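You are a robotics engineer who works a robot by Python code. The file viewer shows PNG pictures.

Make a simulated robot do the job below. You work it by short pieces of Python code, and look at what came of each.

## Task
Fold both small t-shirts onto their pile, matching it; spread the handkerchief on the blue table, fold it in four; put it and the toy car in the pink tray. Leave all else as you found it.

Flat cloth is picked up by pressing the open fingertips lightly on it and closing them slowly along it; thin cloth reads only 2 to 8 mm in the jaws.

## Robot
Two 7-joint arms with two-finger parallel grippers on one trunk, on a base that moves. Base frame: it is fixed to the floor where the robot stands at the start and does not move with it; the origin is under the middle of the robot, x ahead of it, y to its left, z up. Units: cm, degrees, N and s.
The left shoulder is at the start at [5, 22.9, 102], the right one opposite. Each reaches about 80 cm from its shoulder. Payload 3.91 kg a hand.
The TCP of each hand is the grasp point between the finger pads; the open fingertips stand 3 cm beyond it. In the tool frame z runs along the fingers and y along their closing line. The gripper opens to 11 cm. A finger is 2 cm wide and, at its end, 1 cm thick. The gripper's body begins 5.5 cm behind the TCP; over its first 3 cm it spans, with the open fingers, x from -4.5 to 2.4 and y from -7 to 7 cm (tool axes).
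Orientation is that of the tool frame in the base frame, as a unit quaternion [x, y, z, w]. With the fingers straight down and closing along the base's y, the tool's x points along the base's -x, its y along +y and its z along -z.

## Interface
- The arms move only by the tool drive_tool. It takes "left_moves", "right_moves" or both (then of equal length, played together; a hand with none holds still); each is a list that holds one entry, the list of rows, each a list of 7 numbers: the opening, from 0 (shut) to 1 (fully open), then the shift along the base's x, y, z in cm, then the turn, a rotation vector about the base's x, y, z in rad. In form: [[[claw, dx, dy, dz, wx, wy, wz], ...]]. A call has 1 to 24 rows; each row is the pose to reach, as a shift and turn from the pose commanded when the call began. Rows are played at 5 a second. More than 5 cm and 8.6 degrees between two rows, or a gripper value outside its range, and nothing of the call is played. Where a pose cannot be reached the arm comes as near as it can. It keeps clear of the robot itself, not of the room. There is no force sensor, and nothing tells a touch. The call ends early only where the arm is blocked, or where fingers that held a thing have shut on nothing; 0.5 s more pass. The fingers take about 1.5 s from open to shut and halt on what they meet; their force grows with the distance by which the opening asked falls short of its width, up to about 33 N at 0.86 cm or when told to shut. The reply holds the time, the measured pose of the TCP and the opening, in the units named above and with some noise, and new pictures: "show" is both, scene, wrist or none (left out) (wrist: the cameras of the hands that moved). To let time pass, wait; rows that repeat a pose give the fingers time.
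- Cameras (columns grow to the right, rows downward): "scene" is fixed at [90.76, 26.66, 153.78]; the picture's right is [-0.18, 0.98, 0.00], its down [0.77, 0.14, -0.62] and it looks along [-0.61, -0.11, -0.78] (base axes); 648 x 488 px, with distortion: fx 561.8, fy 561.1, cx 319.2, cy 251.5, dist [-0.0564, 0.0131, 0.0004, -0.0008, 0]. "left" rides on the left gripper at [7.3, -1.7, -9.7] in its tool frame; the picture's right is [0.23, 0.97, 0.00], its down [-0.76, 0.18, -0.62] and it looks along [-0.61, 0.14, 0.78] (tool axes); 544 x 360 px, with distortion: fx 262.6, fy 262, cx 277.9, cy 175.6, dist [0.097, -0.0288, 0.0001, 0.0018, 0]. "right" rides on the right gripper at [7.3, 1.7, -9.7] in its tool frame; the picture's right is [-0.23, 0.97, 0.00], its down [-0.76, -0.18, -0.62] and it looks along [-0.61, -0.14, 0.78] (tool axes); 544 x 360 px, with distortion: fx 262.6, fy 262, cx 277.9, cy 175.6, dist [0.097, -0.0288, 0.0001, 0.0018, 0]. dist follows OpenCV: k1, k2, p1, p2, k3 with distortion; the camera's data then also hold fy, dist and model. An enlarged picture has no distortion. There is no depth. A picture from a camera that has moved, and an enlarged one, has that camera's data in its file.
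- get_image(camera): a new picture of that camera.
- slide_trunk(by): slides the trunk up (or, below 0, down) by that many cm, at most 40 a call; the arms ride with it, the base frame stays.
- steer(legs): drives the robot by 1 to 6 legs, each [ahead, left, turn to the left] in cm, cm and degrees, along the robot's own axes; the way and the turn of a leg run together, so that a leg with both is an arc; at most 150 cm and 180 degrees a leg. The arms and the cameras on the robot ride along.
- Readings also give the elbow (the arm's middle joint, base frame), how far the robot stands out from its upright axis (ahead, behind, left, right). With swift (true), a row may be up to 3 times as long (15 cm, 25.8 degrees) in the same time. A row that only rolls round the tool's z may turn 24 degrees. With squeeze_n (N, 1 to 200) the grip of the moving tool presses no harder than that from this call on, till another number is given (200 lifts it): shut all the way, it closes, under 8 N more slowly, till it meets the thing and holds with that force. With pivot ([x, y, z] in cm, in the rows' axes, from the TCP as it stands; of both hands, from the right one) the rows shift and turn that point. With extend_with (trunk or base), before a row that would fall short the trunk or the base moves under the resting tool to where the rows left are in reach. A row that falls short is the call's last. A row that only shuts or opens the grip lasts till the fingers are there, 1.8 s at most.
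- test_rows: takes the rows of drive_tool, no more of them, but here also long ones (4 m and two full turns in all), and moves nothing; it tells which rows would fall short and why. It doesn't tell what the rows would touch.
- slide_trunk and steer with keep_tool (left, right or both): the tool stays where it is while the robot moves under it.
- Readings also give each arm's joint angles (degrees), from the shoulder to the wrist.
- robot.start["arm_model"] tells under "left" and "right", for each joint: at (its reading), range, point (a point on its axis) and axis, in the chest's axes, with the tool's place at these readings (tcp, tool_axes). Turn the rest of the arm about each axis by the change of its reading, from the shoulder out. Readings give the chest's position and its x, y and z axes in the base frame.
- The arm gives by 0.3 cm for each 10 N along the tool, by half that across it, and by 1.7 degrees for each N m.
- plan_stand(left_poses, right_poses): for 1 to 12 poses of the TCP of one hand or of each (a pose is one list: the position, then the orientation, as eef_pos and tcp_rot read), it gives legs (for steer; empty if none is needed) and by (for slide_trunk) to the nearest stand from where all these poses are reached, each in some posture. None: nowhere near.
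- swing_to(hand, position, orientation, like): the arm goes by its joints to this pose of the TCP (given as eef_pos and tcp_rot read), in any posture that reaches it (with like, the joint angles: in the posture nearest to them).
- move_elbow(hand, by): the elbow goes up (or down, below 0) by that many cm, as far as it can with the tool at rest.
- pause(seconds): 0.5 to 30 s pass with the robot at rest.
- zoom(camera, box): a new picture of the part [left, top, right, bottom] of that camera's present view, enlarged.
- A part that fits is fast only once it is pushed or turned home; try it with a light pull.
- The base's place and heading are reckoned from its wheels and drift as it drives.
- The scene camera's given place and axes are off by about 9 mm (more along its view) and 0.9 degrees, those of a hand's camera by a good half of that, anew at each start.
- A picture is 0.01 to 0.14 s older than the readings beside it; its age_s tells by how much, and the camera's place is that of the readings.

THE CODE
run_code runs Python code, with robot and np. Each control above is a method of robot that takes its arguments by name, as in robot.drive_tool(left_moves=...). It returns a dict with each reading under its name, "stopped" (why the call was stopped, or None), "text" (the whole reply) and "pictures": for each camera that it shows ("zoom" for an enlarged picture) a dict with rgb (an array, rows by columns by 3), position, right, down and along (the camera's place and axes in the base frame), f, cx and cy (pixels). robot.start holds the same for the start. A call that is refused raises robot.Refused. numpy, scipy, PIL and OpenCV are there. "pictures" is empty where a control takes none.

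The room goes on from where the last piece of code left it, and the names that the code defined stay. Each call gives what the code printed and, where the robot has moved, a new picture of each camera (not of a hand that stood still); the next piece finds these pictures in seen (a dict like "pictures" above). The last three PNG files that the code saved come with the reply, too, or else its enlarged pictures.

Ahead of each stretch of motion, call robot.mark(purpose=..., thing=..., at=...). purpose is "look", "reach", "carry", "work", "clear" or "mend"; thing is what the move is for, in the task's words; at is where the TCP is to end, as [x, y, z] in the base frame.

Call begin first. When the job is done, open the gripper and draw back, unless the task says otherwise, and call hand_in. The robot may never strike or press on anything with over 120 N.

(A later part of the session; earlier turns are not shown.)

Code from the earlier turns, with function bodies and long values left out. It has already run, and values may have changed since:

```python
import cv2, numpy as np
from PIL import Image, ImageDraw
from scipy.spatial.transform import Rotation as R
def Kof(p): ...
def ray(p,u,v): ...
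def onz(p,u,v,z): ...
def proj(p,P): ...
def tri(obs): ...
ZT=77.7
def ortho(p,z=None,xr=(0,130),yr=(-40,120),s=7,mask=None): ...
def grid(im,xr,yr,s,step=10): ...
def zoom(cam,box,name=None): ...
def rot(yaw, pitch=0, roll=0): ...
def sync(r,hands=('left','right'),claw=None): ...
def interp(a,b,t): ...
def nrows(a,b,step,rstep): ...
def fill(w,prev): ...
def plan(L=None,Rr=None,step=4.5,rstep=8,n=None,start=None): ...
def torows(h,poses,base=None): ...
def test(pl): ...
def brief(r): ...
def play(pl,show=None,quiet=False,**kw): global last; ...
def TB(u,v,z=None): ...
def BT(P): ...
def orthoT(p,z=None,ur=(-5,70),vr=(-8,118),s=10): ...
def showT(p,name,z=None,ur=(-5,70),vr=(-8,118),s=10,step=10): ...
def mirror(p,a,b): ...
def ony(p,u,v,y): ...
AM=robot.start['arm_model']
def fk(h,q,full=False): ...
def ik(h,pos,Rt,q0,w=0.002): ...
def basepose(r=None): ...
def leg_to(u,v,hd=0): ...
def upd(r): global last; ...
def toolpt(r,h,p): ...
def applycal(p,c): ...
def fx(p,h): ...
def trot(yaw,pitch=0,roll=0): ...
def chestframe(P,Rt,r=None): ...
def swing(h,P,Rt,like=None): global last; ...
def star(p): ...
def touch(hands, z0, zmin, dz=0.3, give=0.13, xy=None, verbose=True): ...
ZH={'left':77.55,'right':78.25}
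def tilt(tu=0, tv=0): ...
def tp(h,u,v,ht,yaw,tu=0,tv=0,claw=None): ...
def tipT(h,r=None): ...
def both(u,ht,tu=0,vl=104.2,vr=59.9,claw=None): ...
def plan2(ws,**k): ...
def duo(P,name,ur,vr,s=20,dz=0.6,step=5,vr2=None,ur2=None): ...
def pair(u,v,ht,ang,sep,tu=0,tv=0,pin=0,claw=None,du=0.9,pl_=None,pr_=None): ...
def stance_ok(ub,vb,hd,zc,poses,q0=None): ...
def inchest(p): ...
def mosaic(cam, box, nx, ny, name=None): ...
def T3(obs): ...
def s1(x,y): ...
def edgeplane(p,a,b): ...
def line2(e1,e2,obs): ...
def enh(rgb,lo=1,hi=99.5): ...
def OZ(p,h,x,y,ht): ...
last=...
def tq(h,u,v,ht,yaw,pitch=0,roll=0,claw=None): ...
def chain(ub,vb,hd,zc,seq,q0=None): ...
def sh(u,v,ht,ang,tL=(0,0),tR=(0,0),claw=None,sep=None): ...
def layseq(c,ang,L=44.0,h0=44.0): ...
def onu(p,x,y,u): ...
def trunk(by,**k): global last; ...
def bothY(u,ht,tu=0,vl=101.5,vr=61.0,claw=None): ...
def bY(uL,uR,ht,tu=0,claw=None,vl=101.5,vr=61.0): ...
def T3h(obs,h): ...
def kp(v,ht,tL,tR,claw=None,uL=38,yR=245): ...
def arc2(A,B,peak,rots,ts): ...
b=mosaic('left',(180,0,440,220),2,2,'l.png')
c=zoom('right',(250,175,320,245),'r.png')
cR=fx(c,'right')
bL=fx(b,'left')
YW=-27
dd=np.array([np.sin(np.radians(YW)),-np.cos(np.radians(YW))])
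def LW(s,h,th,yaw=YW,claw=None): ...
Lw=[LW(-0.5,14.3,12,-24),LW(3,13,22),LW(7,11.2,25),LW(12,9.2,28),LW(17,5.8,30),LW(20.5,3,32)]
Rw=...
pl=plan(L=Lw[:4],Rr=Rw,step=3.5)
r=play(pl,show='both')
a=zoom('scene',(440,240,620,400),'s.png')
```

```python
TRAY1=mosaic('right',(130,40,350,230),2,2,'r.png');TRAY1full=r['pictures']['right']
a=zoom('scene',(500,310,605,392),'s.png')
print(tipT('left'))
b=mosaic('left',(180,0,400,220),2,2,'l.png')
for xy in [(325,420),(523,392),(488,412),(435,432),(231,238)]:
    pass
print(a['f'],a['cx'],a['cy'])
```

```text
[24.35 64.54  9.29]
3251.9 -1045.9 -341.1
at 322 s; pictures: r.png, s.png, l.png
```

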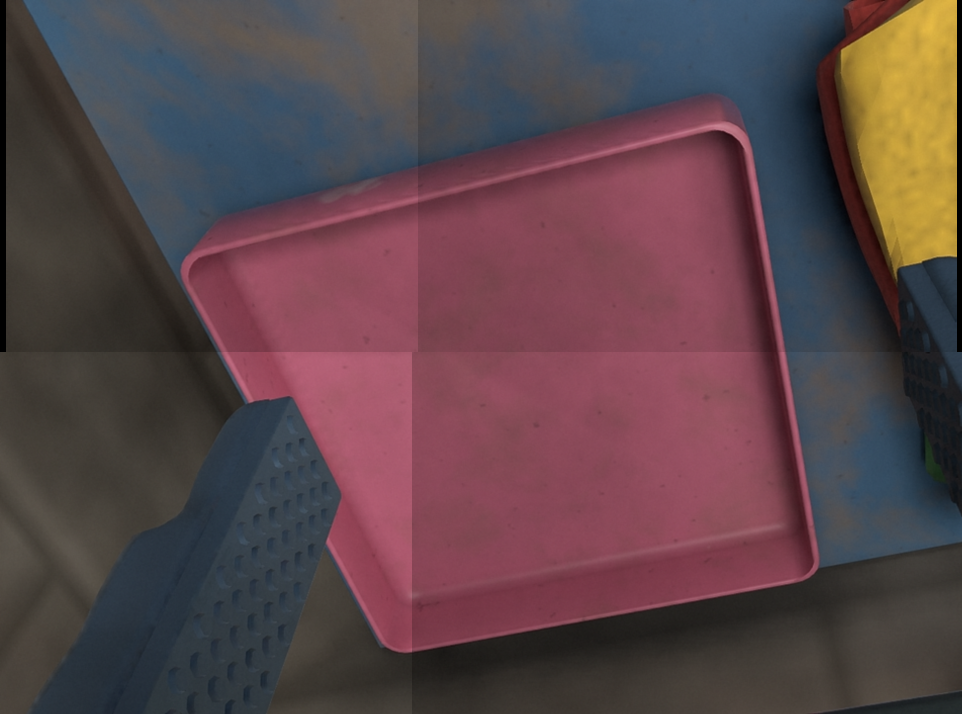

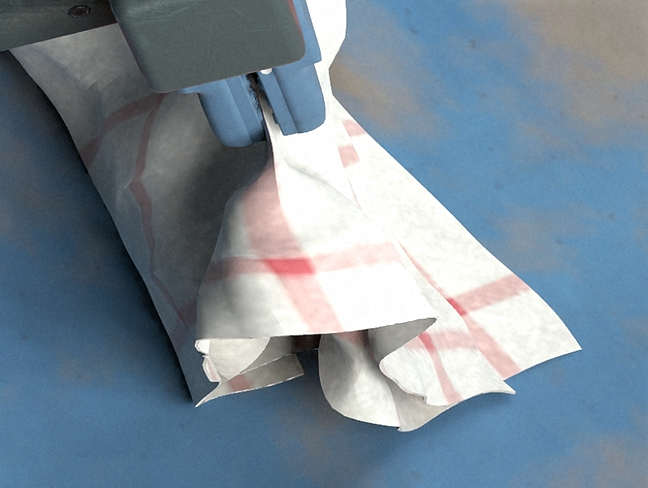

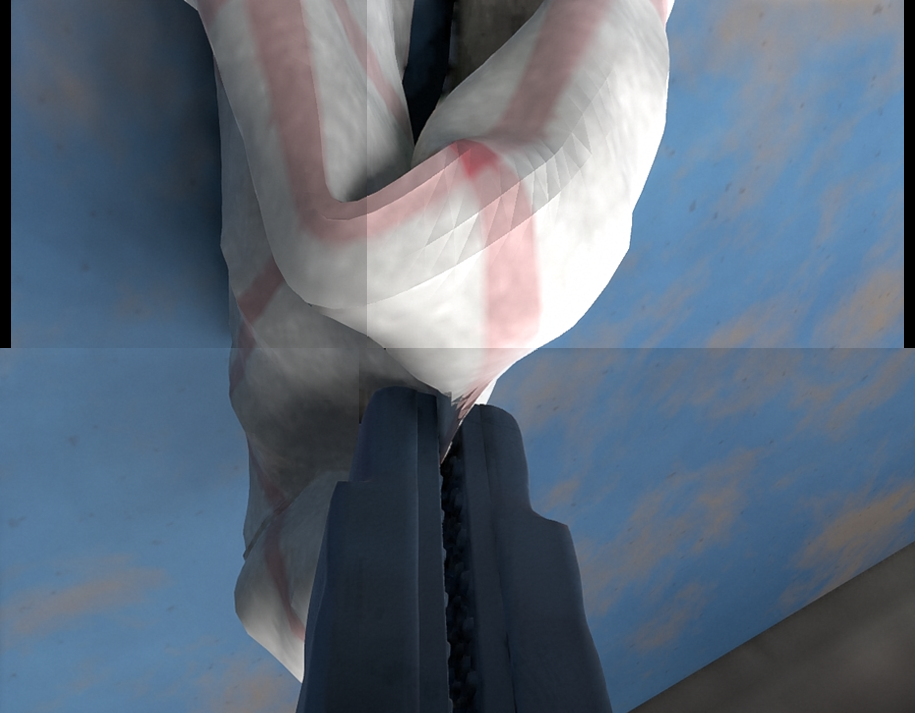

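```python
def sd(t):
    q=np.array(t[:2])-[29.8,75.25];return round(float(q@dd),1),round(float(q@np.array([-dd[1],dd[0]])),1)
for xy in [(195,405),(10,50),(302,373),(240,382),(582,350),(330,95),(513,392),(400,432)]:
    t=OZ(a,'scene',*xy,0.3);print(xy,t,sd(t))
print(sd(tipT('left')))
print(proj(a,toolpt(last,'left',[0,0,3])))
showT(fx(TRAY1full,'right'),'r.png',z=ZH['right']+3.5,ur=(28,65),vr=(-5,35),s=22,step=5)
```

```text
(195, 405) [27.7 63.5  0.3] (11.4, 3.5)
(10, 50) [17.2 65.7  0.3] (14.2, -6.9)
(302, 373) [28.2 66.5  0.3] (8.5, 2.5)
(240, 382) [27.7 64.9  0.3] (10.2, 2.8)
(582, 350) [30.8 73.4  0.3] (1.2, 1.7)
(330, 95) [22.1 72.6  0.3] (5.9, -5.7)
(513, 392) [30.9 71.   0.3] (3.3, 2.9)
(400, 432) [30.5 67.6  0.3] (6.5, 4.1)
(12.0, 0.0)
[[249.6387036  102.38137318]]
at 322 s; pictures: r.png
```

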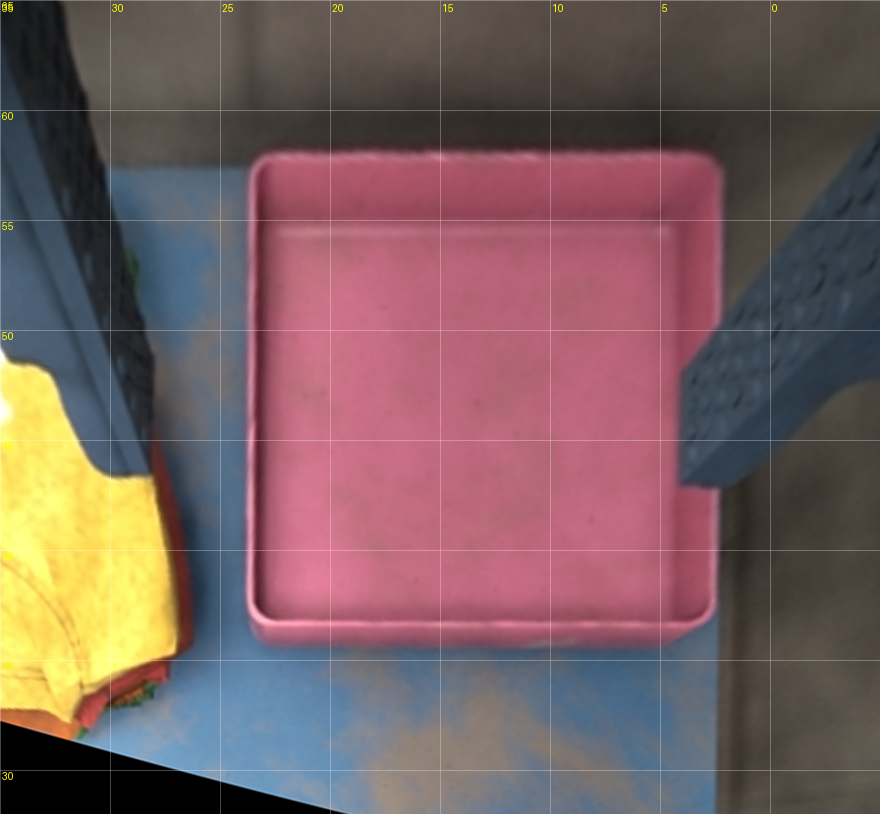

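```python
Lw=[LW(15,10.3,28),LW(19,9.2,30),LW(23,6.5,32),LW(26,3.8,34),LW(28,2.0,35)]
test(plan(L=Lw,step=2.5))
robot.mark(purpose="work",thing="handkerchief",at=[float(x) for x in Lw[-1][0]])
r=play(plan(L=Lw[:3],step=2.5),show='both')
Image.fromarray(r['pictures']['left']['rgb']).resize((1088,720),Image.LANCZOS).save('l.png')
a=zoom('scene',(440,270,600,400),'s.png')
```

```text
left hand would fall short: row 7, 8, 9, 10 (row 7: joint 2, 6 at its end (1 is at the shoulder); short by 1.0 cm and 0.0 degrees; no clear posture reaches the last pose from here; it does with the base -7.1 cm ahead and -7.1 to the left; it does with the tool turned by [-30.0, -5.0, 0.0] degrees about the base axes; with extend_with the robot looks for a place from which the rows are in reach)
t 323.2 stopped None
  left [47.73, 37.16, 86.65] cmd [47.73 37.18 86.59] open 0.2 q [81.8, -23.4, -106.3, 67.0, 76.0, -104.6, 67.4] el [32.4, 50.9, 110.6]
  right [78.93, 18.72, 106.25] cmd [ 78.98  18.7  106.25] open 8.84 q [93.7, 53.5, -75.6, 64.1, 84.3, -106.7, 8.3] el [56.59, 0.4, 116.81]
  chest [10.21, 25.88, 115.06] base [10.2, 26.02, 33.3]
at 323 s; pictures: scene, left, l.png, s.png
```

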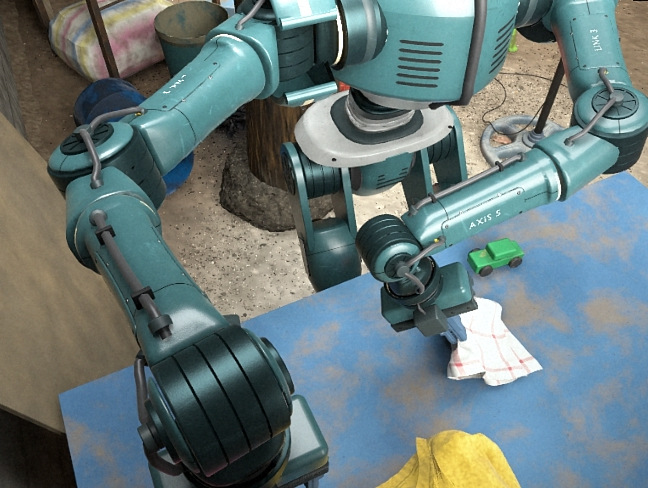

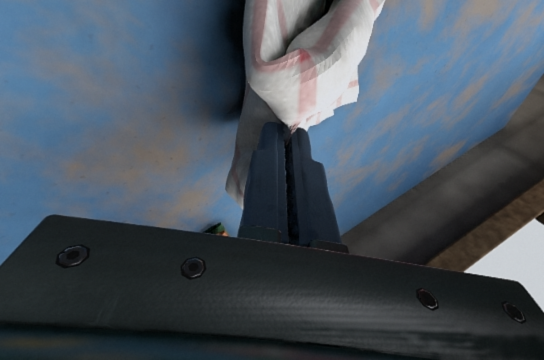

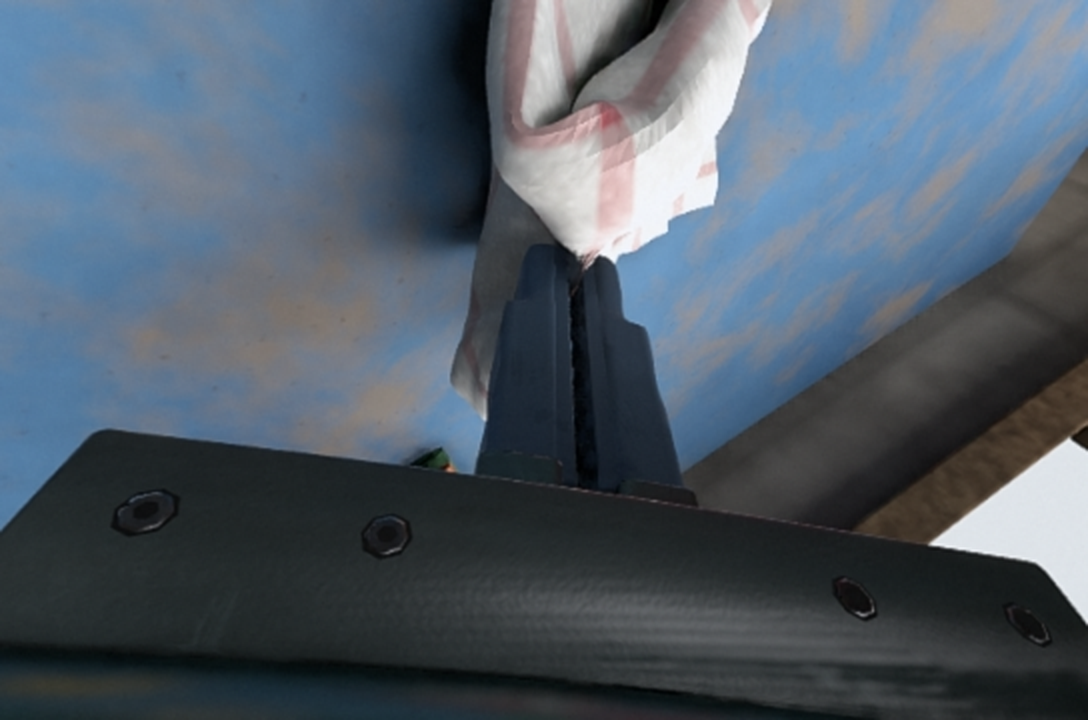

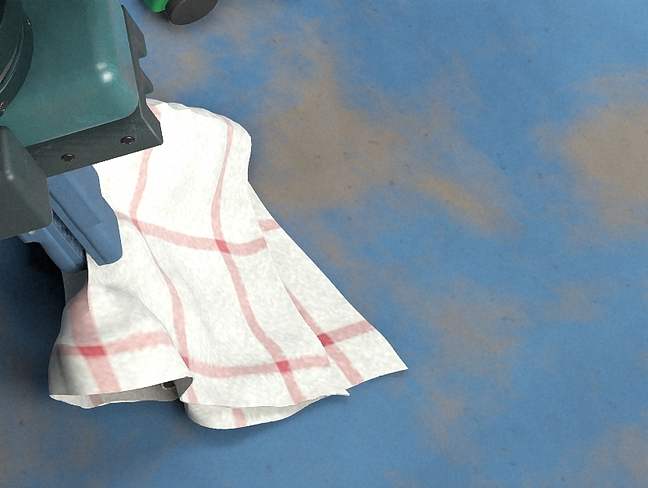

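```python
Lw=[LW(25.5,4.0,27),LW(27,1.6,24)]
r=test(plan(L=Lw,step=2.0))
if 'every row' in r['text']:
    robot.mark(purpose="work",thing="handkerchief",at=[float(x) for x in Lw[-1][0]])
    r=play(plan(L=Lw,step=2.0),show='both')
    Image.fromarray(r['pictures']['left']['rgb']).resize((1088,720),Image.LANCZOS).save('l.png')
    a=zoom('scene',(410,280,560,400),'s.png')
```

```text
left hand would fall short: row 3, 4 (row 3: the arm would meet the robot's body; short by 0.9 cm and 1.0 degrees; the last pose is in reach with the trunk moved by -10.0 cm; with extend_with the robot looks for a place from which the rows are in reach)
at 323 s; pictures: scene
```

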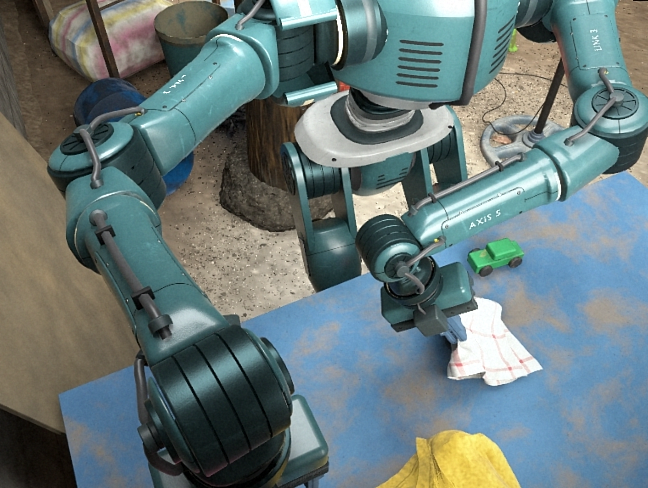

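```python
for Lw in ([LW(25,4.0,25),LW(26.5,1.6,18)],[LW(24.7,4.0,26),LW(26,1.6,21)],[LW(25.5,4.0,22),LW(27,1.6,14)]):
    r=test(plan(L=Lw,step=2.0))
```

```text
every row is in reach
every row is in reach
every row is in reach
at 323 s; pictures: scene
```

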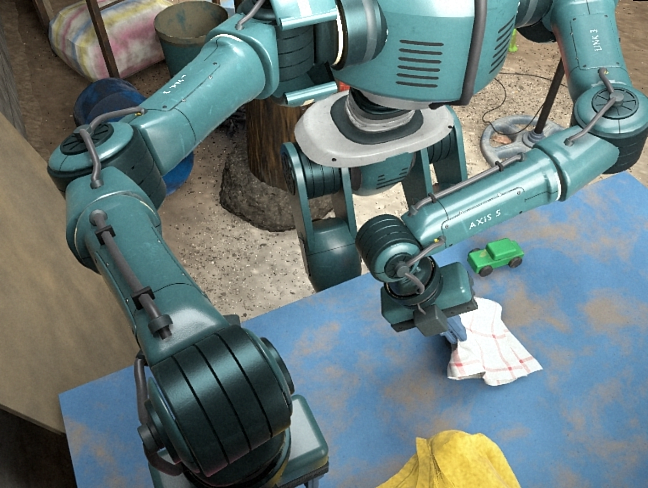

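```python
Lw=[LW(25,4.0,25),LW(26.5,1.8,18)]
robot.mark(purpose="work",thing="handkerchief",at=[float(x) for x in Lw[-1][0]])
r=play(plan(L=Lw,step=2.0),show='both')
Image.fromarray(r['pictures']['left']['rgb']).resize((1088,720),Image.LANCZOS).save('l.png')
a=zoom('scene',(410,280,560,400),'s.png')
```

```text
t 324.4 stopped None
  left [48.16, 34.35, 82.23] cmd [48.18 34.38 82.2 ] open 0.2 q [75.4, -20.8, -104.1, 66.9, 73.5, -93.5, 66.9] el [31.71, 51.9, 107.51]
  right [78.94, 18.69, 106.25] cmd [ 78.98  18.7  106.25] open 8.84 q [93.7, 53.5, -75.6, 64.1, 84.3, -106.7, 8.3] el [56.6, 0.42, 116.89]
  chest [10.22, 25.85, 115.09] base [10.2, 26.02, 33.3]
at 324 s; pictures: scene, left, l.png, s.png
```

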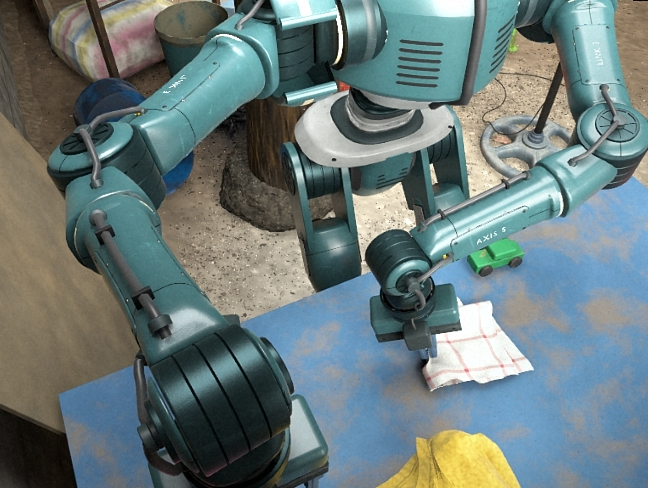

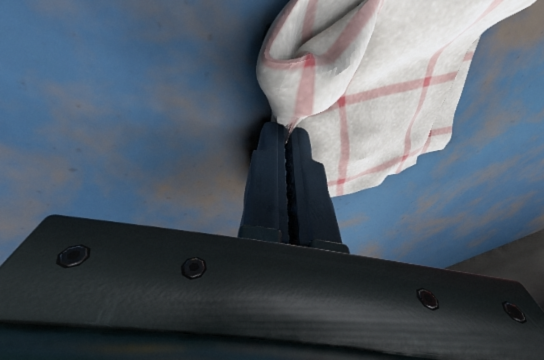

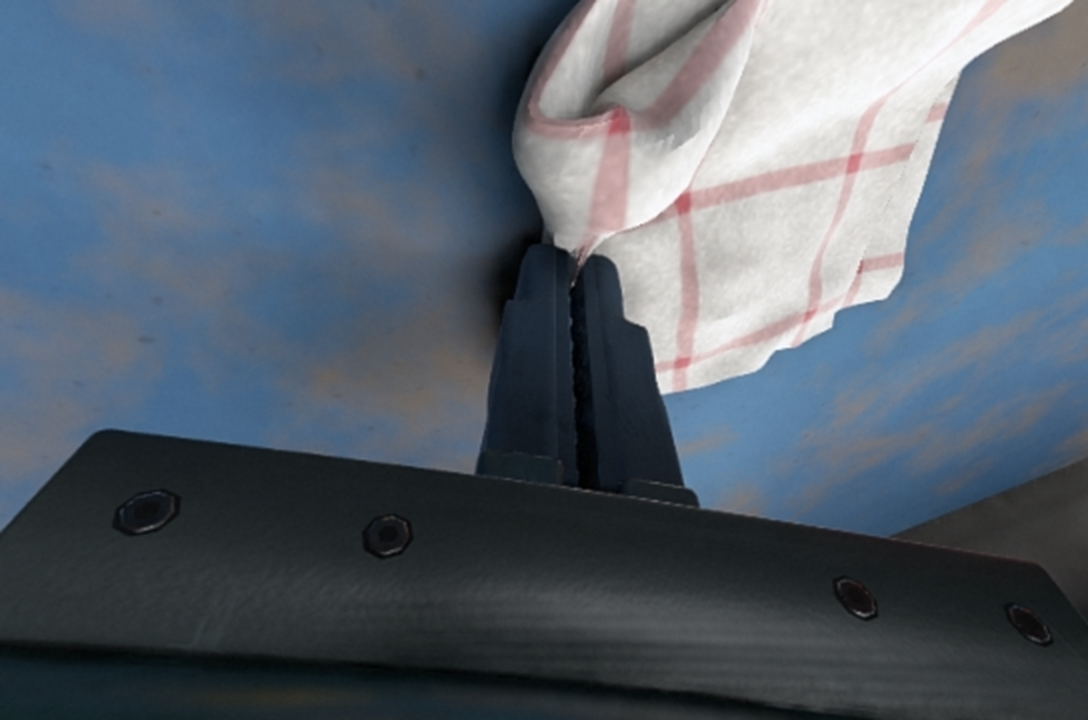

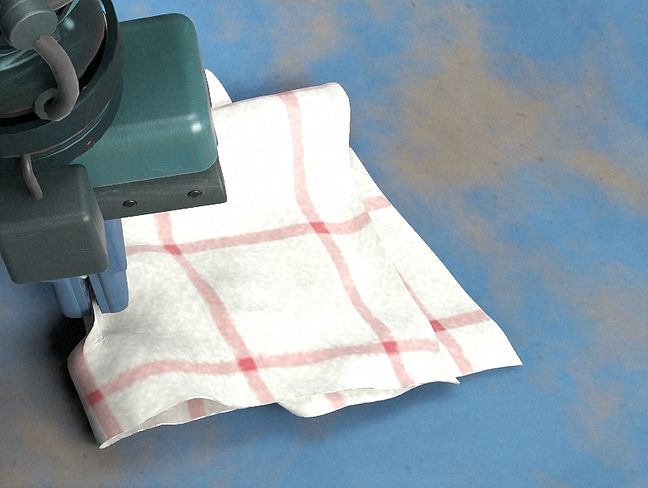

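```python
for xy in [(210,70),(231,103),(345,85),(521,364),(458,382),(100,446),(318,228),(172,250),(247,365),(391,347),(95,398)]:
    t=OZ(a,'scene',*xy,1.0);print(xy,t,sd(t))
print(sd(tipT('left')))
a2=zoom('scene',(440,285,490,325),'s.png')
b=mosaic('left',(240,0,544,220),2,2,'l.png')
```

```text
(210, 70) [11.2 61.5  1. ] (20.7, -10.3)
(231, 103) [12.9 61.3  1. ] (20.1, -8.7)
(345, 85) [14.1 65.9  1. ] (15.5, -9.7)
(521, 364) [26.9 64.4  1. ] (11.0, 2.3)
(458, 382) [26.5 61.8  1. ] (13.5, 3.2)
(100, 446) [23.  48.7  1. ] (26.7, 6.0)
(318, 228) [19.1 61.   1. ] (17.6, -3.1)
(172, 250) [17.5 55.5  1. ] (23.2, -2.0)
(247, 365) [22.6 55.3  1. ] (21.0, 2.6)
(391, 347) [24.3 60.5  1. ] (15.6, 1.8)
(95, 398) [21.4 49.5  1. ] (26.8, 4.2)
(26.5, -0.0)
at 324 s; pictures: s.png, l.png
```

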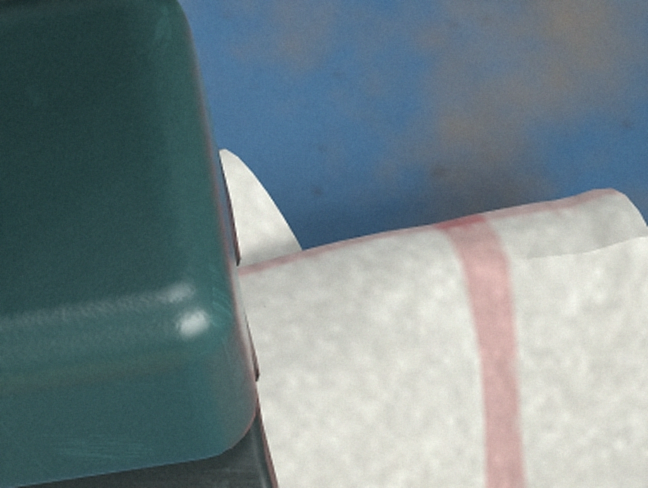

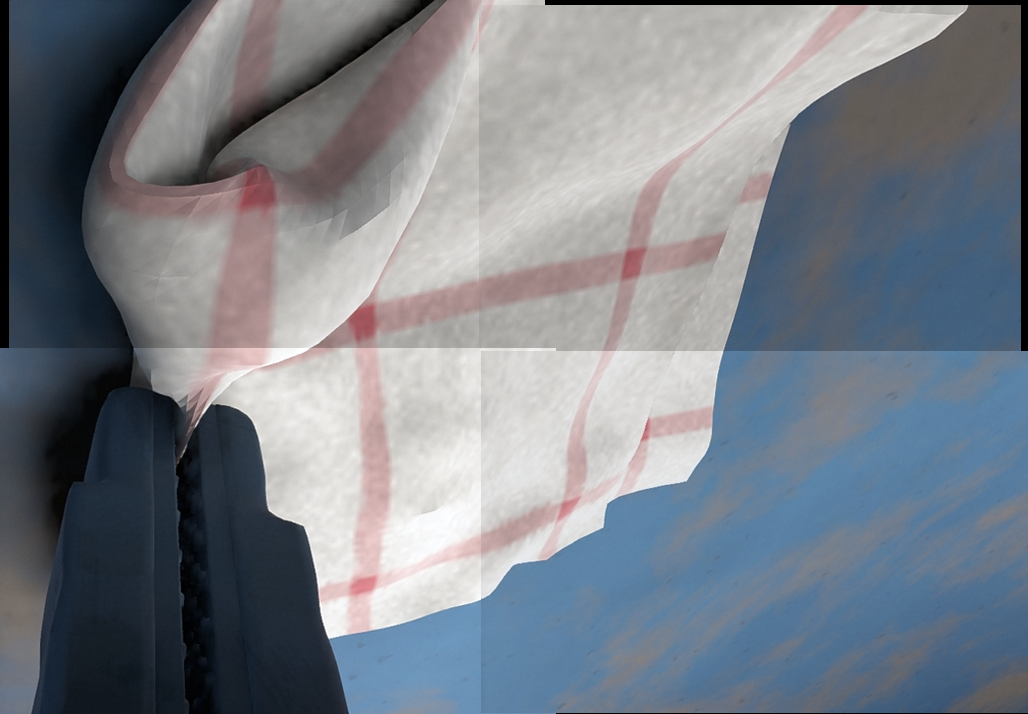

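```python
Lw=[LW(26.5,1.8,18,claw=0.16),LW(27.3,5,14,claw=0.2),LW(25,13,0,claw=0.3)]
pl=plan(L=Lw,step=4,n=[1,2,3])
r=test(pl)
if 'every row' in r['text']:
    robot.mark(purpose="clear",thing="handkerchief",at=[float(x) for x in Lw[-1][0]])
    r=play(pl,show='both')
    Image.fromarray(r['pictures']['left']['rgb']).resize((1088,720),Image.LANCZOS).save('l.png')
    a=zoom('scene',(400,280,560,410),'s.png')
```

```text
every row is in reach
t 326.3 stopped None
  left [47.77, 36.71, 93.64] cmd [47.8  36.77 93.55] open 3.33 q [82.5, -4.4, -86.8, 86.1, 82.5, -93.2, 66.0] el [29.8, 60.8, 111.19]
  right [78.94, 18.68, 106.24] cmd [ 78.98  18.7  106.25] open 8.84 q [93.7, 53.5, -75.6, 64.1, 84.3, -106.6, 8.3] el [56.6, 0.42, 116.89]
  chest [10.22, 25.83, 115.13] base [10.2, 26.02, 33.3]
at 326 s; pictures: scene, left, l.png, s.png
```

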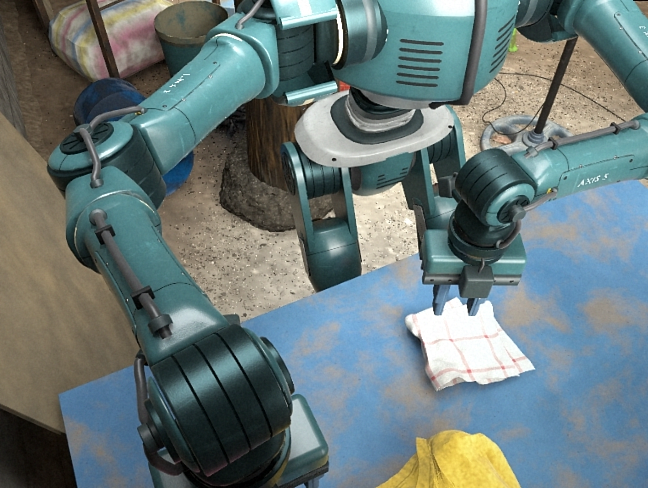

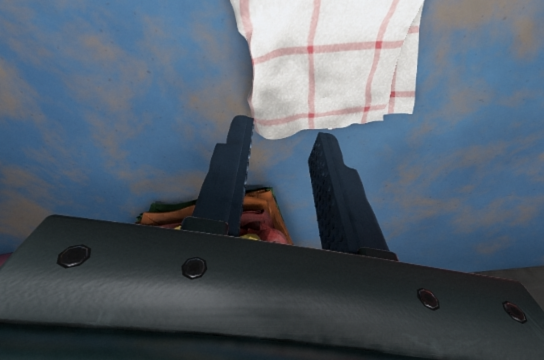

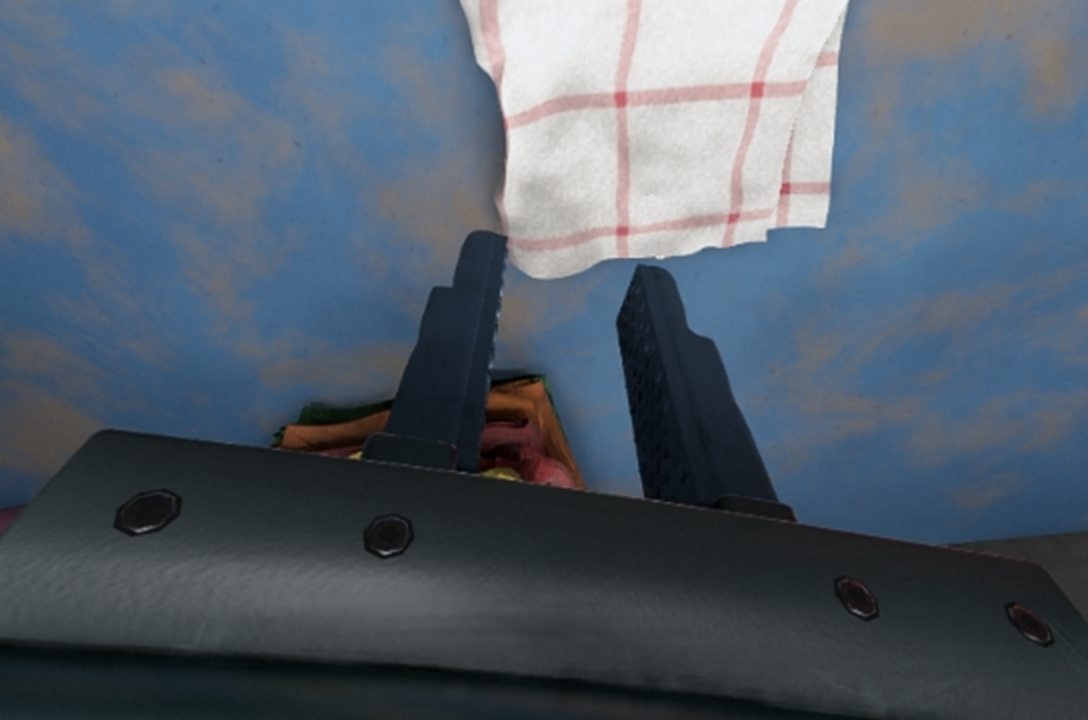

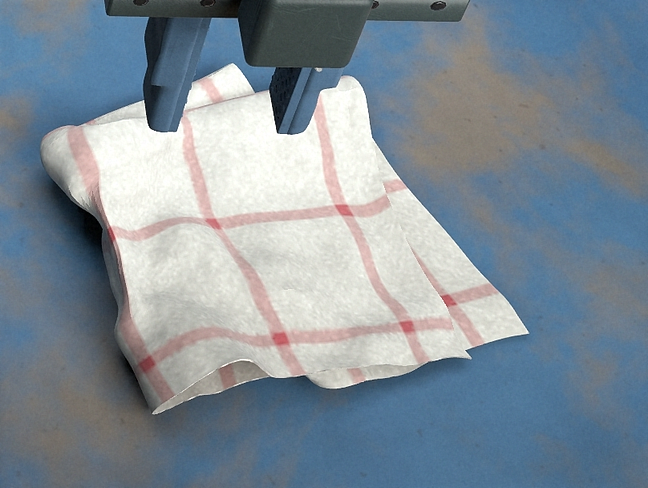

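```python
pl_=fx(r['pictures']['left'],'left')
pairs={'mid c2':((213,224),(622,100)),'mid c1':((343,210),(757,90)),'far c2':((280,339),(622,231)),'far c1':((407,326),(734,217)),'L1 corner':((471,358),(767,241)),'L2 corner':((528,333),(826,226)),'L2 far c1':((449,300),(786,188)),'mid fold':((110,236),(507,127))}
for k,(s_,l_) in pairs.items():
    t,e=T3([(a,*s_),(pl_,l_[0]/2-0.25,l_[1]/2-0.25)]);print(k,t,e,sd(t))
m=mosaic('scene',(398,288,542,398),2,2,'s.png')
showT(a,'o.png',z=ZT+1.5,ur=(5,35),vr=(42,72),s=28,step=5)
```

```text
mid c2 [17.4 55.8  1.2] [0.14 0.14] (23.0, -2.2)
mid c1 [18.8 61.6  0.1] [0.2 0.2] (17.2, -3.6)
far c2 [23.  55.   1.7] [0.23 0.23] (21.1, 3.1)
far c1 [24.3 60.5  0.3] [0.26 0.26] (15.6, 1.8)
L1 corner [26.4 62.3 -0.3] [0.27 0.27] (13.1, 2.8)
L2 corner [26.5 65.2 -0.6] [0.26 0.26] (10.5, 1.6)
L2 far c1 [23.9 63.2 -0.5] [0.29 0.29] (13.4, 0.2)
mid fold [16.8 51.   2.9] [0.05 0.05] (27.5, -0.6)
at 326 s; pictures: s.png, o.png
```

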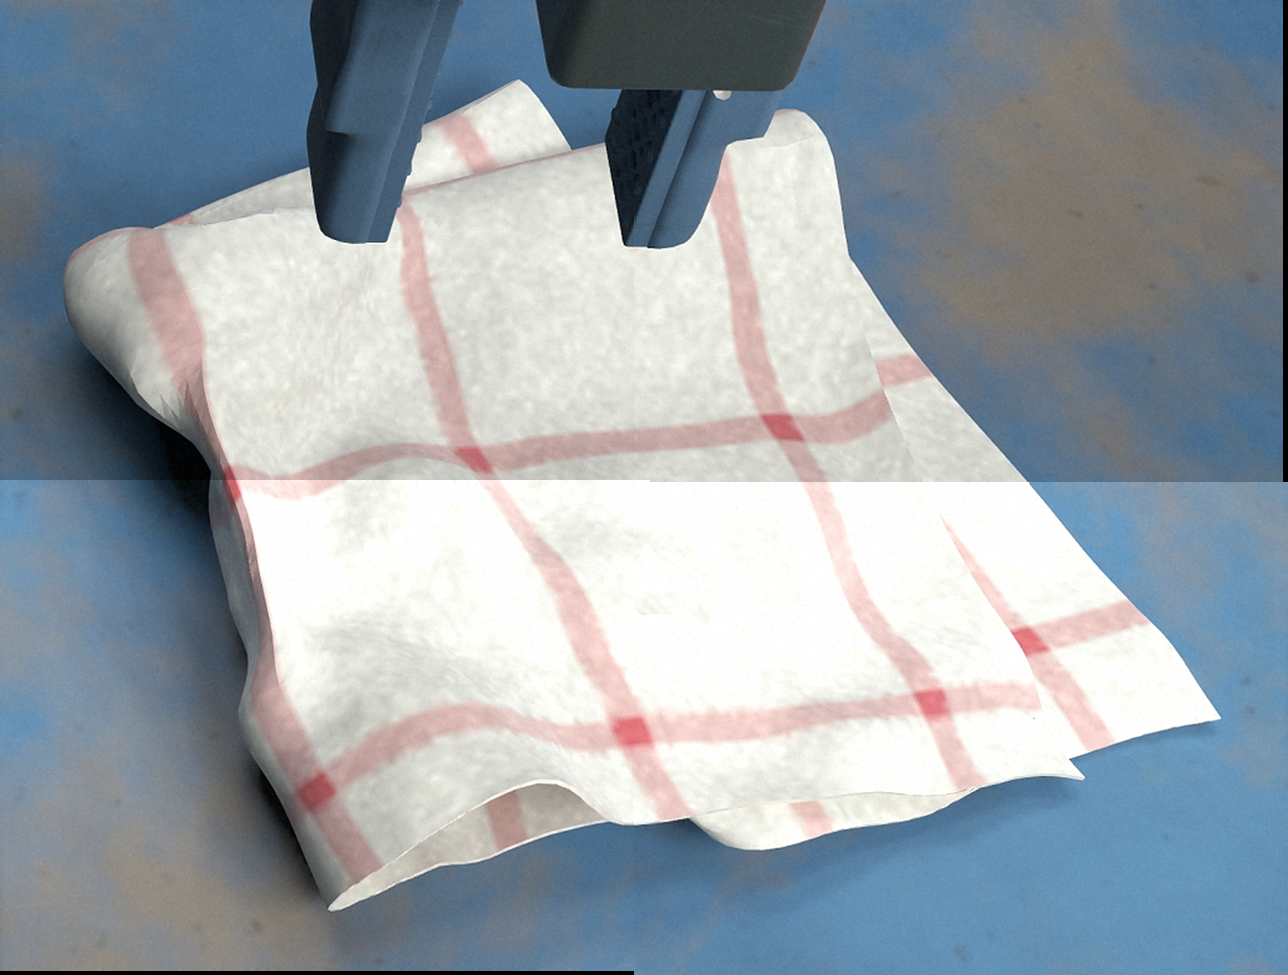

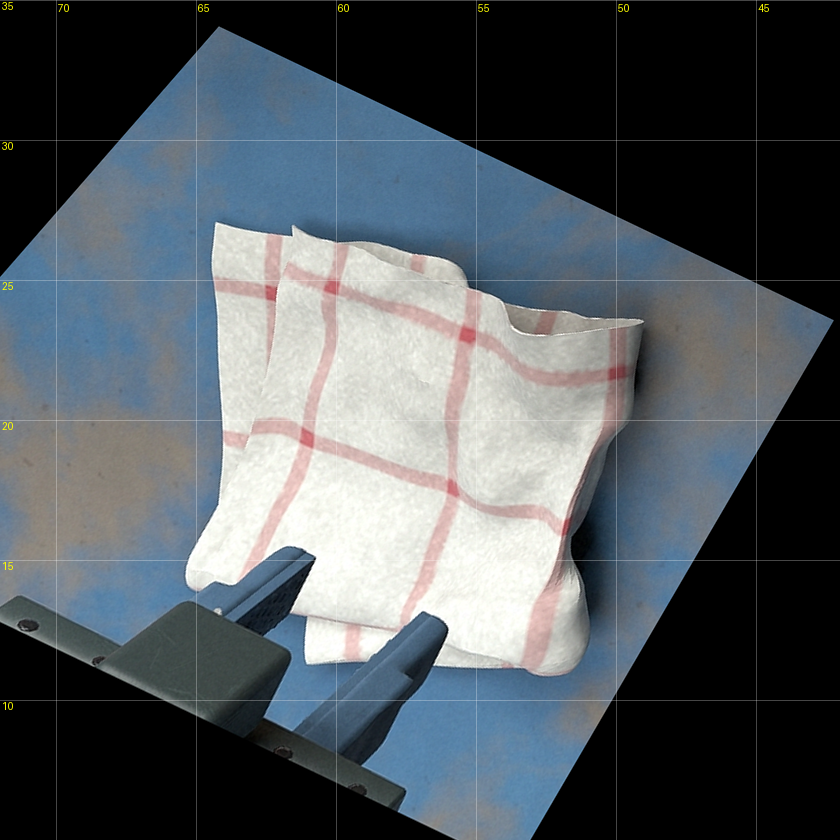

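```python
AMr=AM['right'];print(AMr['range'])
def joints_pts(h,q):
    m=AM[h];pts=[np.array(p,float) for p in m['point']];ax=[np.array(x,float) for x in m['axis']];tcp=np.array(m['tcp'],float)
    for i in range(7):
        Rr_=R.from_rotvec(ax[i]*np.radians(q[i]-m['at'][i]))
        for j in range(i+1,7):
            pts[j]=pts[i]+Rr_.apply(pts[j]-pts[i]);ax[j]=Rr_.apply(ax[j])
        tcp=pts[i]+Rr_.apply(tcp-pts[i])
    return pts,tcp
pts,tcp=joints_pts('right',last['right_joint angles']);print(np.round(pts,1),tcp.round(1))
pts,tcp=joints_pts('left',last['left_joint angles']);print(np.round(pts,1),tcp.round(1))
poses=[('right',tp('right',15,56.5,0,85)),('right',tp('right',55,12,12,85,tu=30)),('right',tp('right',47,12,2,85,tu=35)),('right',tp('right',8.5,72.7,1.5,90,tv=15)),('right',tp('right',40.5,14,2,90,tv=15)),('right',tp('right',40.5,14,12,90,tv=15))]
for st in [(-12.6,56,-3),(-15,56,0),(-17,56,15),(-17,56,8),(-18.3,60,0),(-18.3,66.4,-2.8)]:
    for zc in (115,108):
        print(st,zc,stance_ok(*st,zc,poses))
cz=zoom('scene',(455,225,540,290),'s.png')
```

```text
[[-66.0, 170.0], [-23.0, 147.0], [-147.0, 147.0], [2.0, 144.0], [-164.0, 164.0], [-115.0, 115.0], [-172.0, 172.0]]
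[[  5.  -16.5   0. ]
 [  5.  -22.9   0. ]
 [ 10.5 -30.4   0.4]
 [ 24.9 -46.7   1.8]
 [ 34.4 -47.    4.3]
 [ 53.6 -43.6  10.1]
 [ 53.6 -43.6   4.6]] [ 53.6 -43.6  -8.9]
[[  5.   16.5   0. ]
 [  5.   22.9   0. ]
 [ 14.2  22.2  -1.2]
 [ 35.5  18.5  -3.9]
 [ 37.5   8.9  -3.6]
 [ 37.4 -11.4  -2.5]
 [ 37.4 -11.4  -8. ]] [ 37.4 -11.5 -21.5]
(-12.6, 56, -3) 115 [('r', 114, 0.0), ('r', 50, 0.0), ('r', 75, 0.0), ('r', 104, 0.0), ('r', 51, 0.0), ('r', 58, 0.0)]
(-12.6, 56, -3) 108 [('r', 119, 0.0), ('r', 51, 0.0), ('r', 81, 0.0), ('r', 108, 0.0), ('r', 57, 0.0), ('r', 58, 0.0)]
(-15, 56, 0) 115 [('r', 112, 0.0), ('r', 43, 0.0), ('r', 71, 0.0), ('r', 103, 0.0), ('r', 45, 0.0), ('r', 53, 0.0)]
(-15, 56, 0) 108 [('r', 117, 0.0), ('r', 44, 0.0), ('r', 77, 0.0), ('r', 108, 0.0), ('r', 52, 0.0), ('r', 53, 0.0)]
(-17, 56, 15) 115 [('r', 121, 0.0), ('r', 57, 0.0), ('r', 79, 0.0), ('r', 111, 0.0), ('r', 57, 0.0), ('r', 63, 0.0)]
(-17, 56, 15) 108 [('r', 126, 0.0), ('r', 58, 0.0), ('r', 85, 0.0), ('r', 116, 0.0), ('r', 62, 0.0), ('r', 63, 0.0)]
(-17, 56, 8) 115 [('r', 115, 0.0), ('r', 47, 0.0), ('r', 73, 0.0), ('r', 106, 0.0), ('r', 48, 0.0), ('r', 56, 0.0)]
(-17, 56, 8) 108 [('r', 121, 0.0), ('r', 48, 0.0), ('r', 79, 0.0), ('r', 111, 0.0), ('r', 55, 0.0), ('r', 56, 0.0)]
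(-18.3, 60, 0) 115 [('r', 112, 0.0), ('r', 8, 1.3), ('r', 53, 0.0), ('r', 107, 0.0), ('r', 8, 1.0), ('r', 12, 0.0)]
(-18.3, 60, 0) 108 [('r', 117, 0.0), ('r', 8, 1.1), ('r', 60, 0.0), ('r', 111, 0.0), ('r', 8, 0.2), ('r', 12, 0.0)]
(-18.3, 66.4, -2.8) 115 [('r', 117, 0.0), ('r', 8, 4.2), ('r', 26, 0.0), ('r', 116, 0.0), ('r', 8, 3.9), ('r', 8, 3.0)]
(-18.3, 66.4, -2.8) 108 [('r', 122, 0.0), ('r', 8, 4.0), ('r', 39, 0.0), ('r', 121, 0.0), ('r', 8, 3.1), ('r', 8, 3.0)]
at 326 s; pictures: s.png
```

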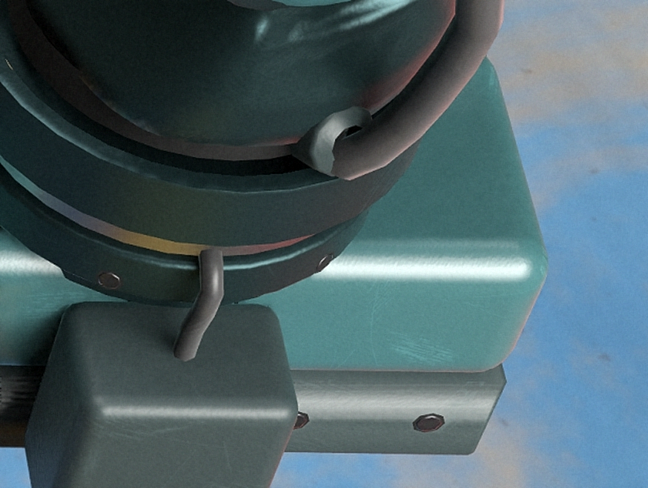

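```python
Lw=[tp('left',18,68,17,-50,tv=-5,claw=0.6),tp('left',17,88,17,-90,tv=-22,claw=1.0),tp('left',17,88,17,-90,tv=-22,claw=1.0)]
Rw=[tp('right',27,30,23,30,claw=0.7),tp('right',19,46,16,72,claw=0.62),tp('right',14.5,54,9,85,claw=0.62)]
pl=plan(L=Lw,Rr=Rw,step=4.5);print(len(pl['left']))
r=test(pl)
if 'every row' in r['text']:
    robot.mark(purpose="reach",thing="handkerchief",at=[float(x) for x in Rw[-1][0]])
    r=play(pl,show='both')
    Image.fromarray(r['pictures']['right']['rgb']).resize((1088,720),Image.LANCZOS).save('r.png')
    Image.fromarray(r['pictures']['left']['rgb']).resize((1088,720),Image.LANCZOS).save('l.png')
    a=zoom('scene',(380,260,560,410),'s.png')
```

```text
13
every row is in reach
t 329.4 stopped None
  left [25.33, 65.01, 97.39] cmd [25.32 65.13 97.33] open 11.0 q [73.4, 79.2, -72.5, 128.8, 102.1, -75.4, -39.4] el [-8.3, 77.0, 113.49]
  right [43.88, 35.24, 90.2] cmd [44.   35.27 90.25] open 6.84 q [75.3, 38.1, -87.0, 125.6, 77.1, -91.6, 0.1] el [57.3, 8.29, 108.69]
  chest [10.22, 25.83, 115.15] base [10.2, 26.02, 33.3]
at 329 s; pictures: scene, right, left, r.png, l.png, s.png
```

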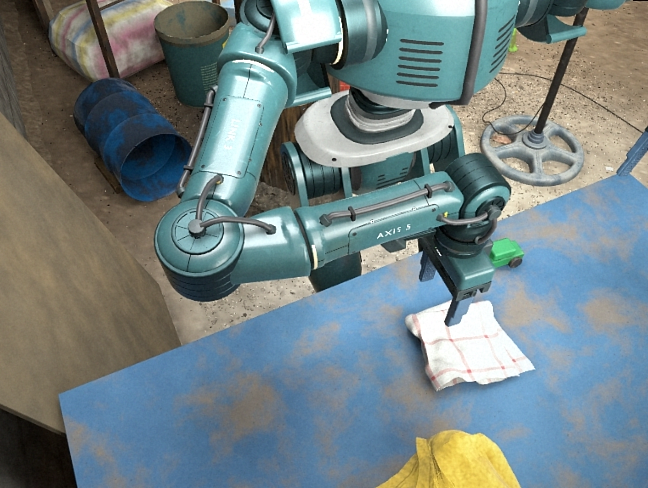

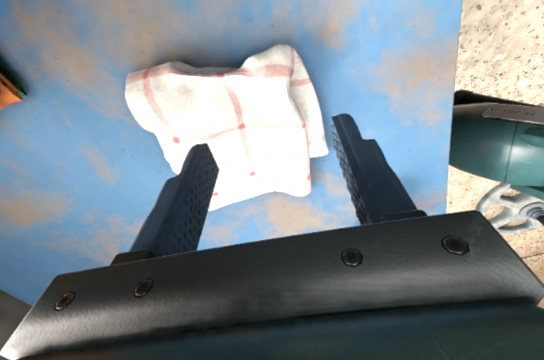

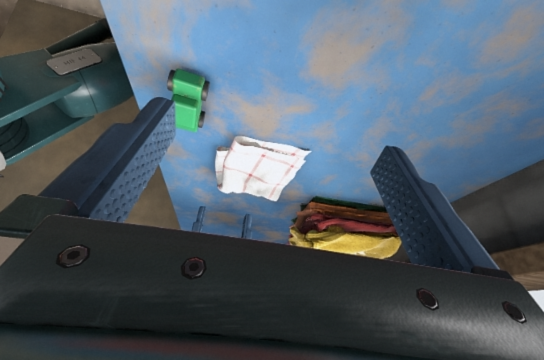

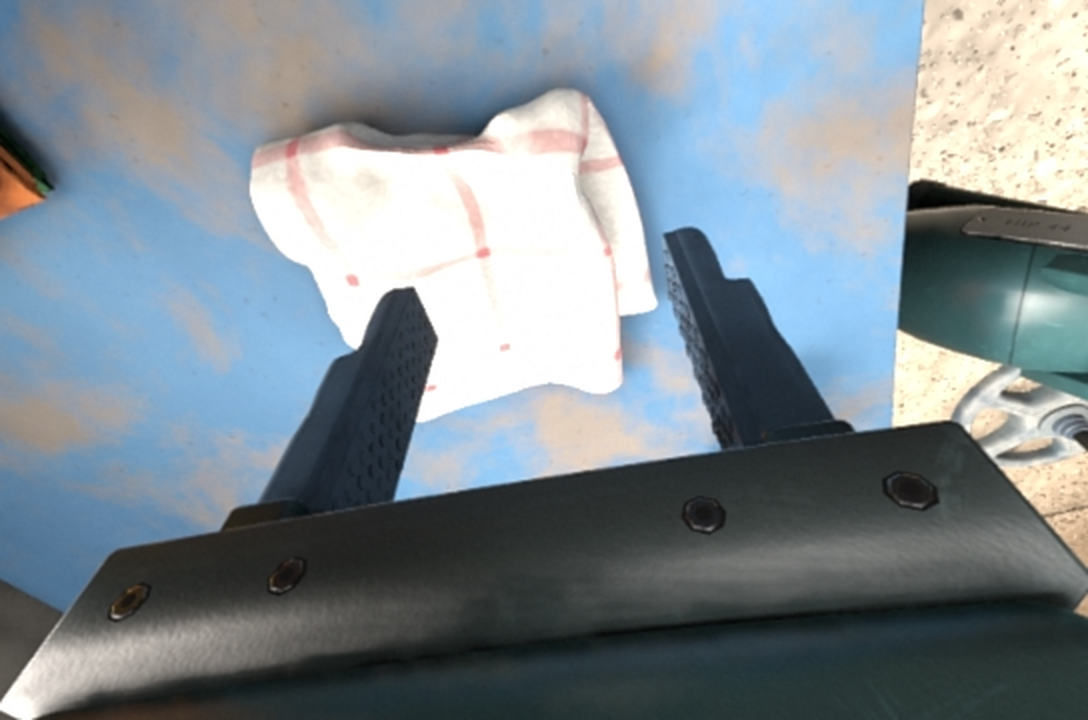

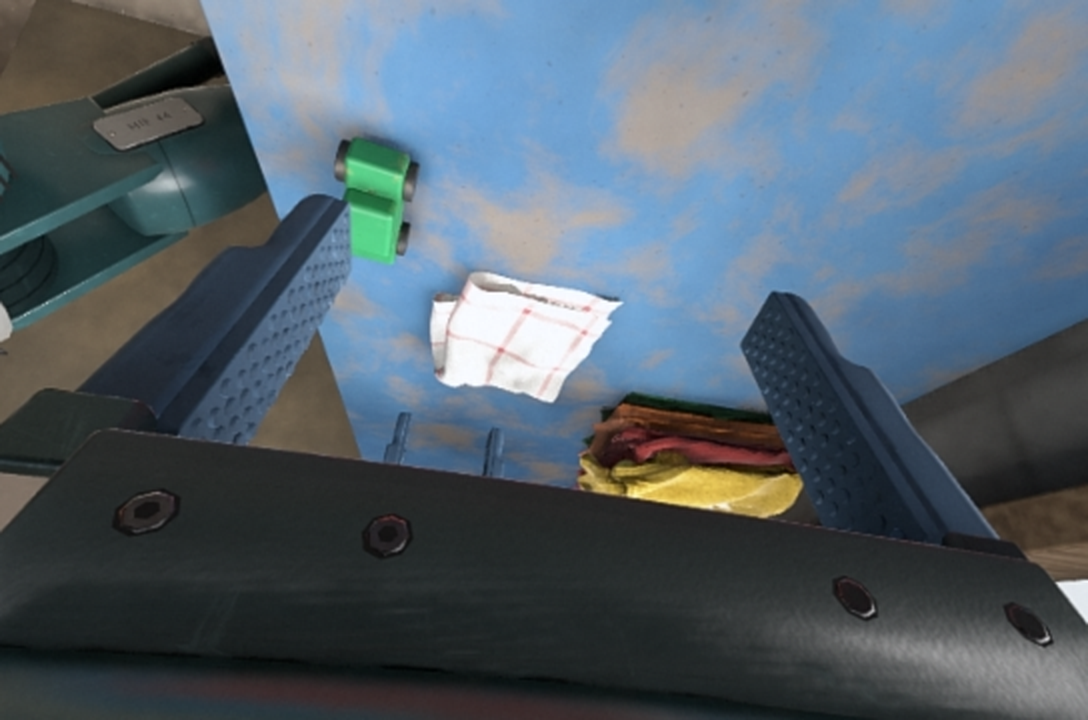

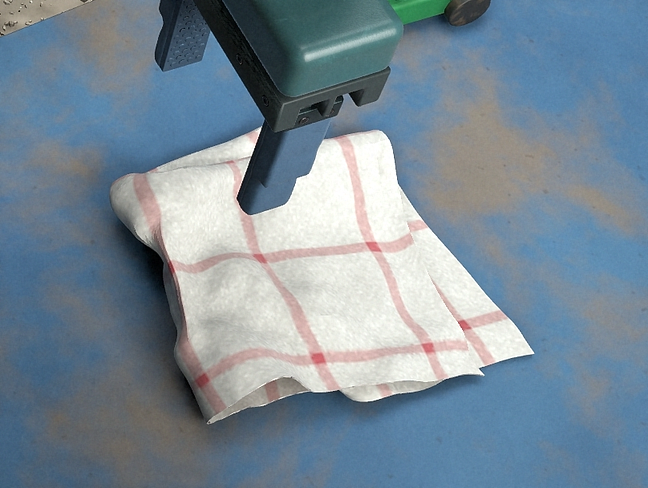

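```python
zr=zoom('right',(190,30,350,210),'r.png')
zl=zoom('left',(205,125,325,210),'l.png')
CARL=zoom('left',(150,55,230,140),'c.png')
```

```text
at 329 s; pictures: r.png, l.png, c.png
```

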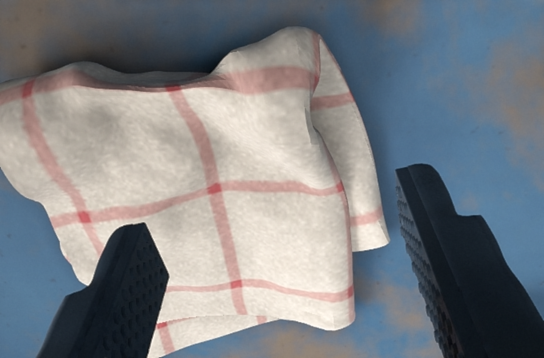

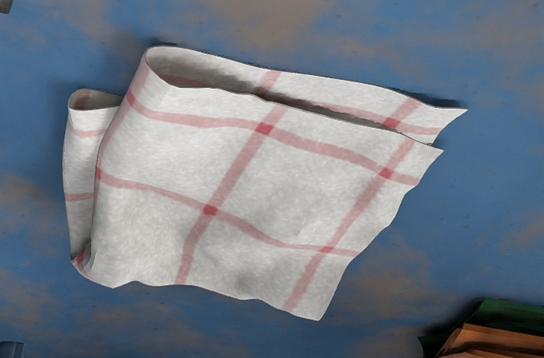

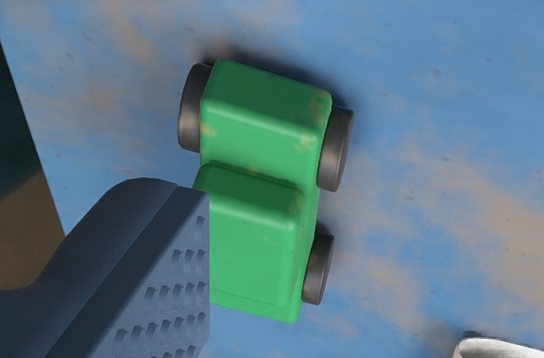

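```python
ZR=fx(zr,'right');ZL=fx(zl,'left')
pts={'mid c2':((214,188),(209,210)),'mid c1':((238,284),(263,128)),'far c2':((84,216),(329,250)),'up c2':((340,189),(98,173)),'up c1':((352,291),(132,99)),'low c2':((353,98),(64,197)),'low c1':((381,215),(70,131)),'centre':((315,78),(80,260)),'L2 far c1':((163,325),(393,122))}
for k,(r_,l_) in pts.items():
    t,e=T3([(ZR,*r_),(ZL,*l_)]);print(k,t,e,' right-frame at that height+0.3:',OZ(zr,'right',*r_,max(t[2]+0.3,0.2)))
for k,(r_,s_) in {'mid c2':((214,188),(261,259)),'mid c1':((238,284),(372,246)),'far c2':((84,216),(318,358)),'L2 far c1':((163,325),(465,325))}.items():
    print(k,T3([(ZR,*r_),(a,*s_)]))
print(BT(np.array(zr['position'])))
showT(ZR,'o.png',z=ZH['right']+1.2,ur=(5,32),vr=(45,70),s=30,step=2)
```

```text
mid c2 [17.4 55.9  1.7] [0.44 0.44]  right-frame at that height+0.3: [17.6 55.5  2. ]
mid c1 [18.8 61.7  0.8] [0.43 0.43]  right-frame at that height+0.3: [18.9 61.1  1.1]
far c2 [23.1 55.   2.3] [0.41 0.41]  right-frame at that height+0.3: [23.  54.7  2.6]
up c2 [12.4 57.7  1.8] [0.37 0.37]  right-frame at that height+0.3: [12.7 57.2  2.1]
up c1 [13.4 63.4  1.6] [0.31 0.31]  right-frame at that height+0.3: [13.6 62.7  1.9]
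low c2 [10.9 54.3  1.3] [0.36 0.36]  right-frame at that height+0.3: [11.3 54.   1.6]
low c1 [11.1 59.8  1.3] [0.33 0.33]  right-frame at that height+0.3: [11.4 59.3  1.6]
centre [12.  52.4  3.4] [0.32 0.32]  right-frame at that height+0.3: [12.3 52.2  3.7]
L2 far c1 [23.8 63.2  0.4] [0.48 0.48]  right-frame at that height+0.3: [23.9 62.7  0.7]
mid c2 (array([17.8, 55.7,  1.9]), array([0.07, 0.07]))
mid c1 (array([19.1, 61.4,  1.1]), array([0.12, 0.12]))
far c2 (array([23.4, 54.9,  2.5]), array([0.06, 0.06]))
L2 far c1 (array([24.3, 63. ,  0.6]), array([0.11, 0.11]))
[11.8846709  46.91592797 99.87      ]
at 329 s; pictures: o.png
```

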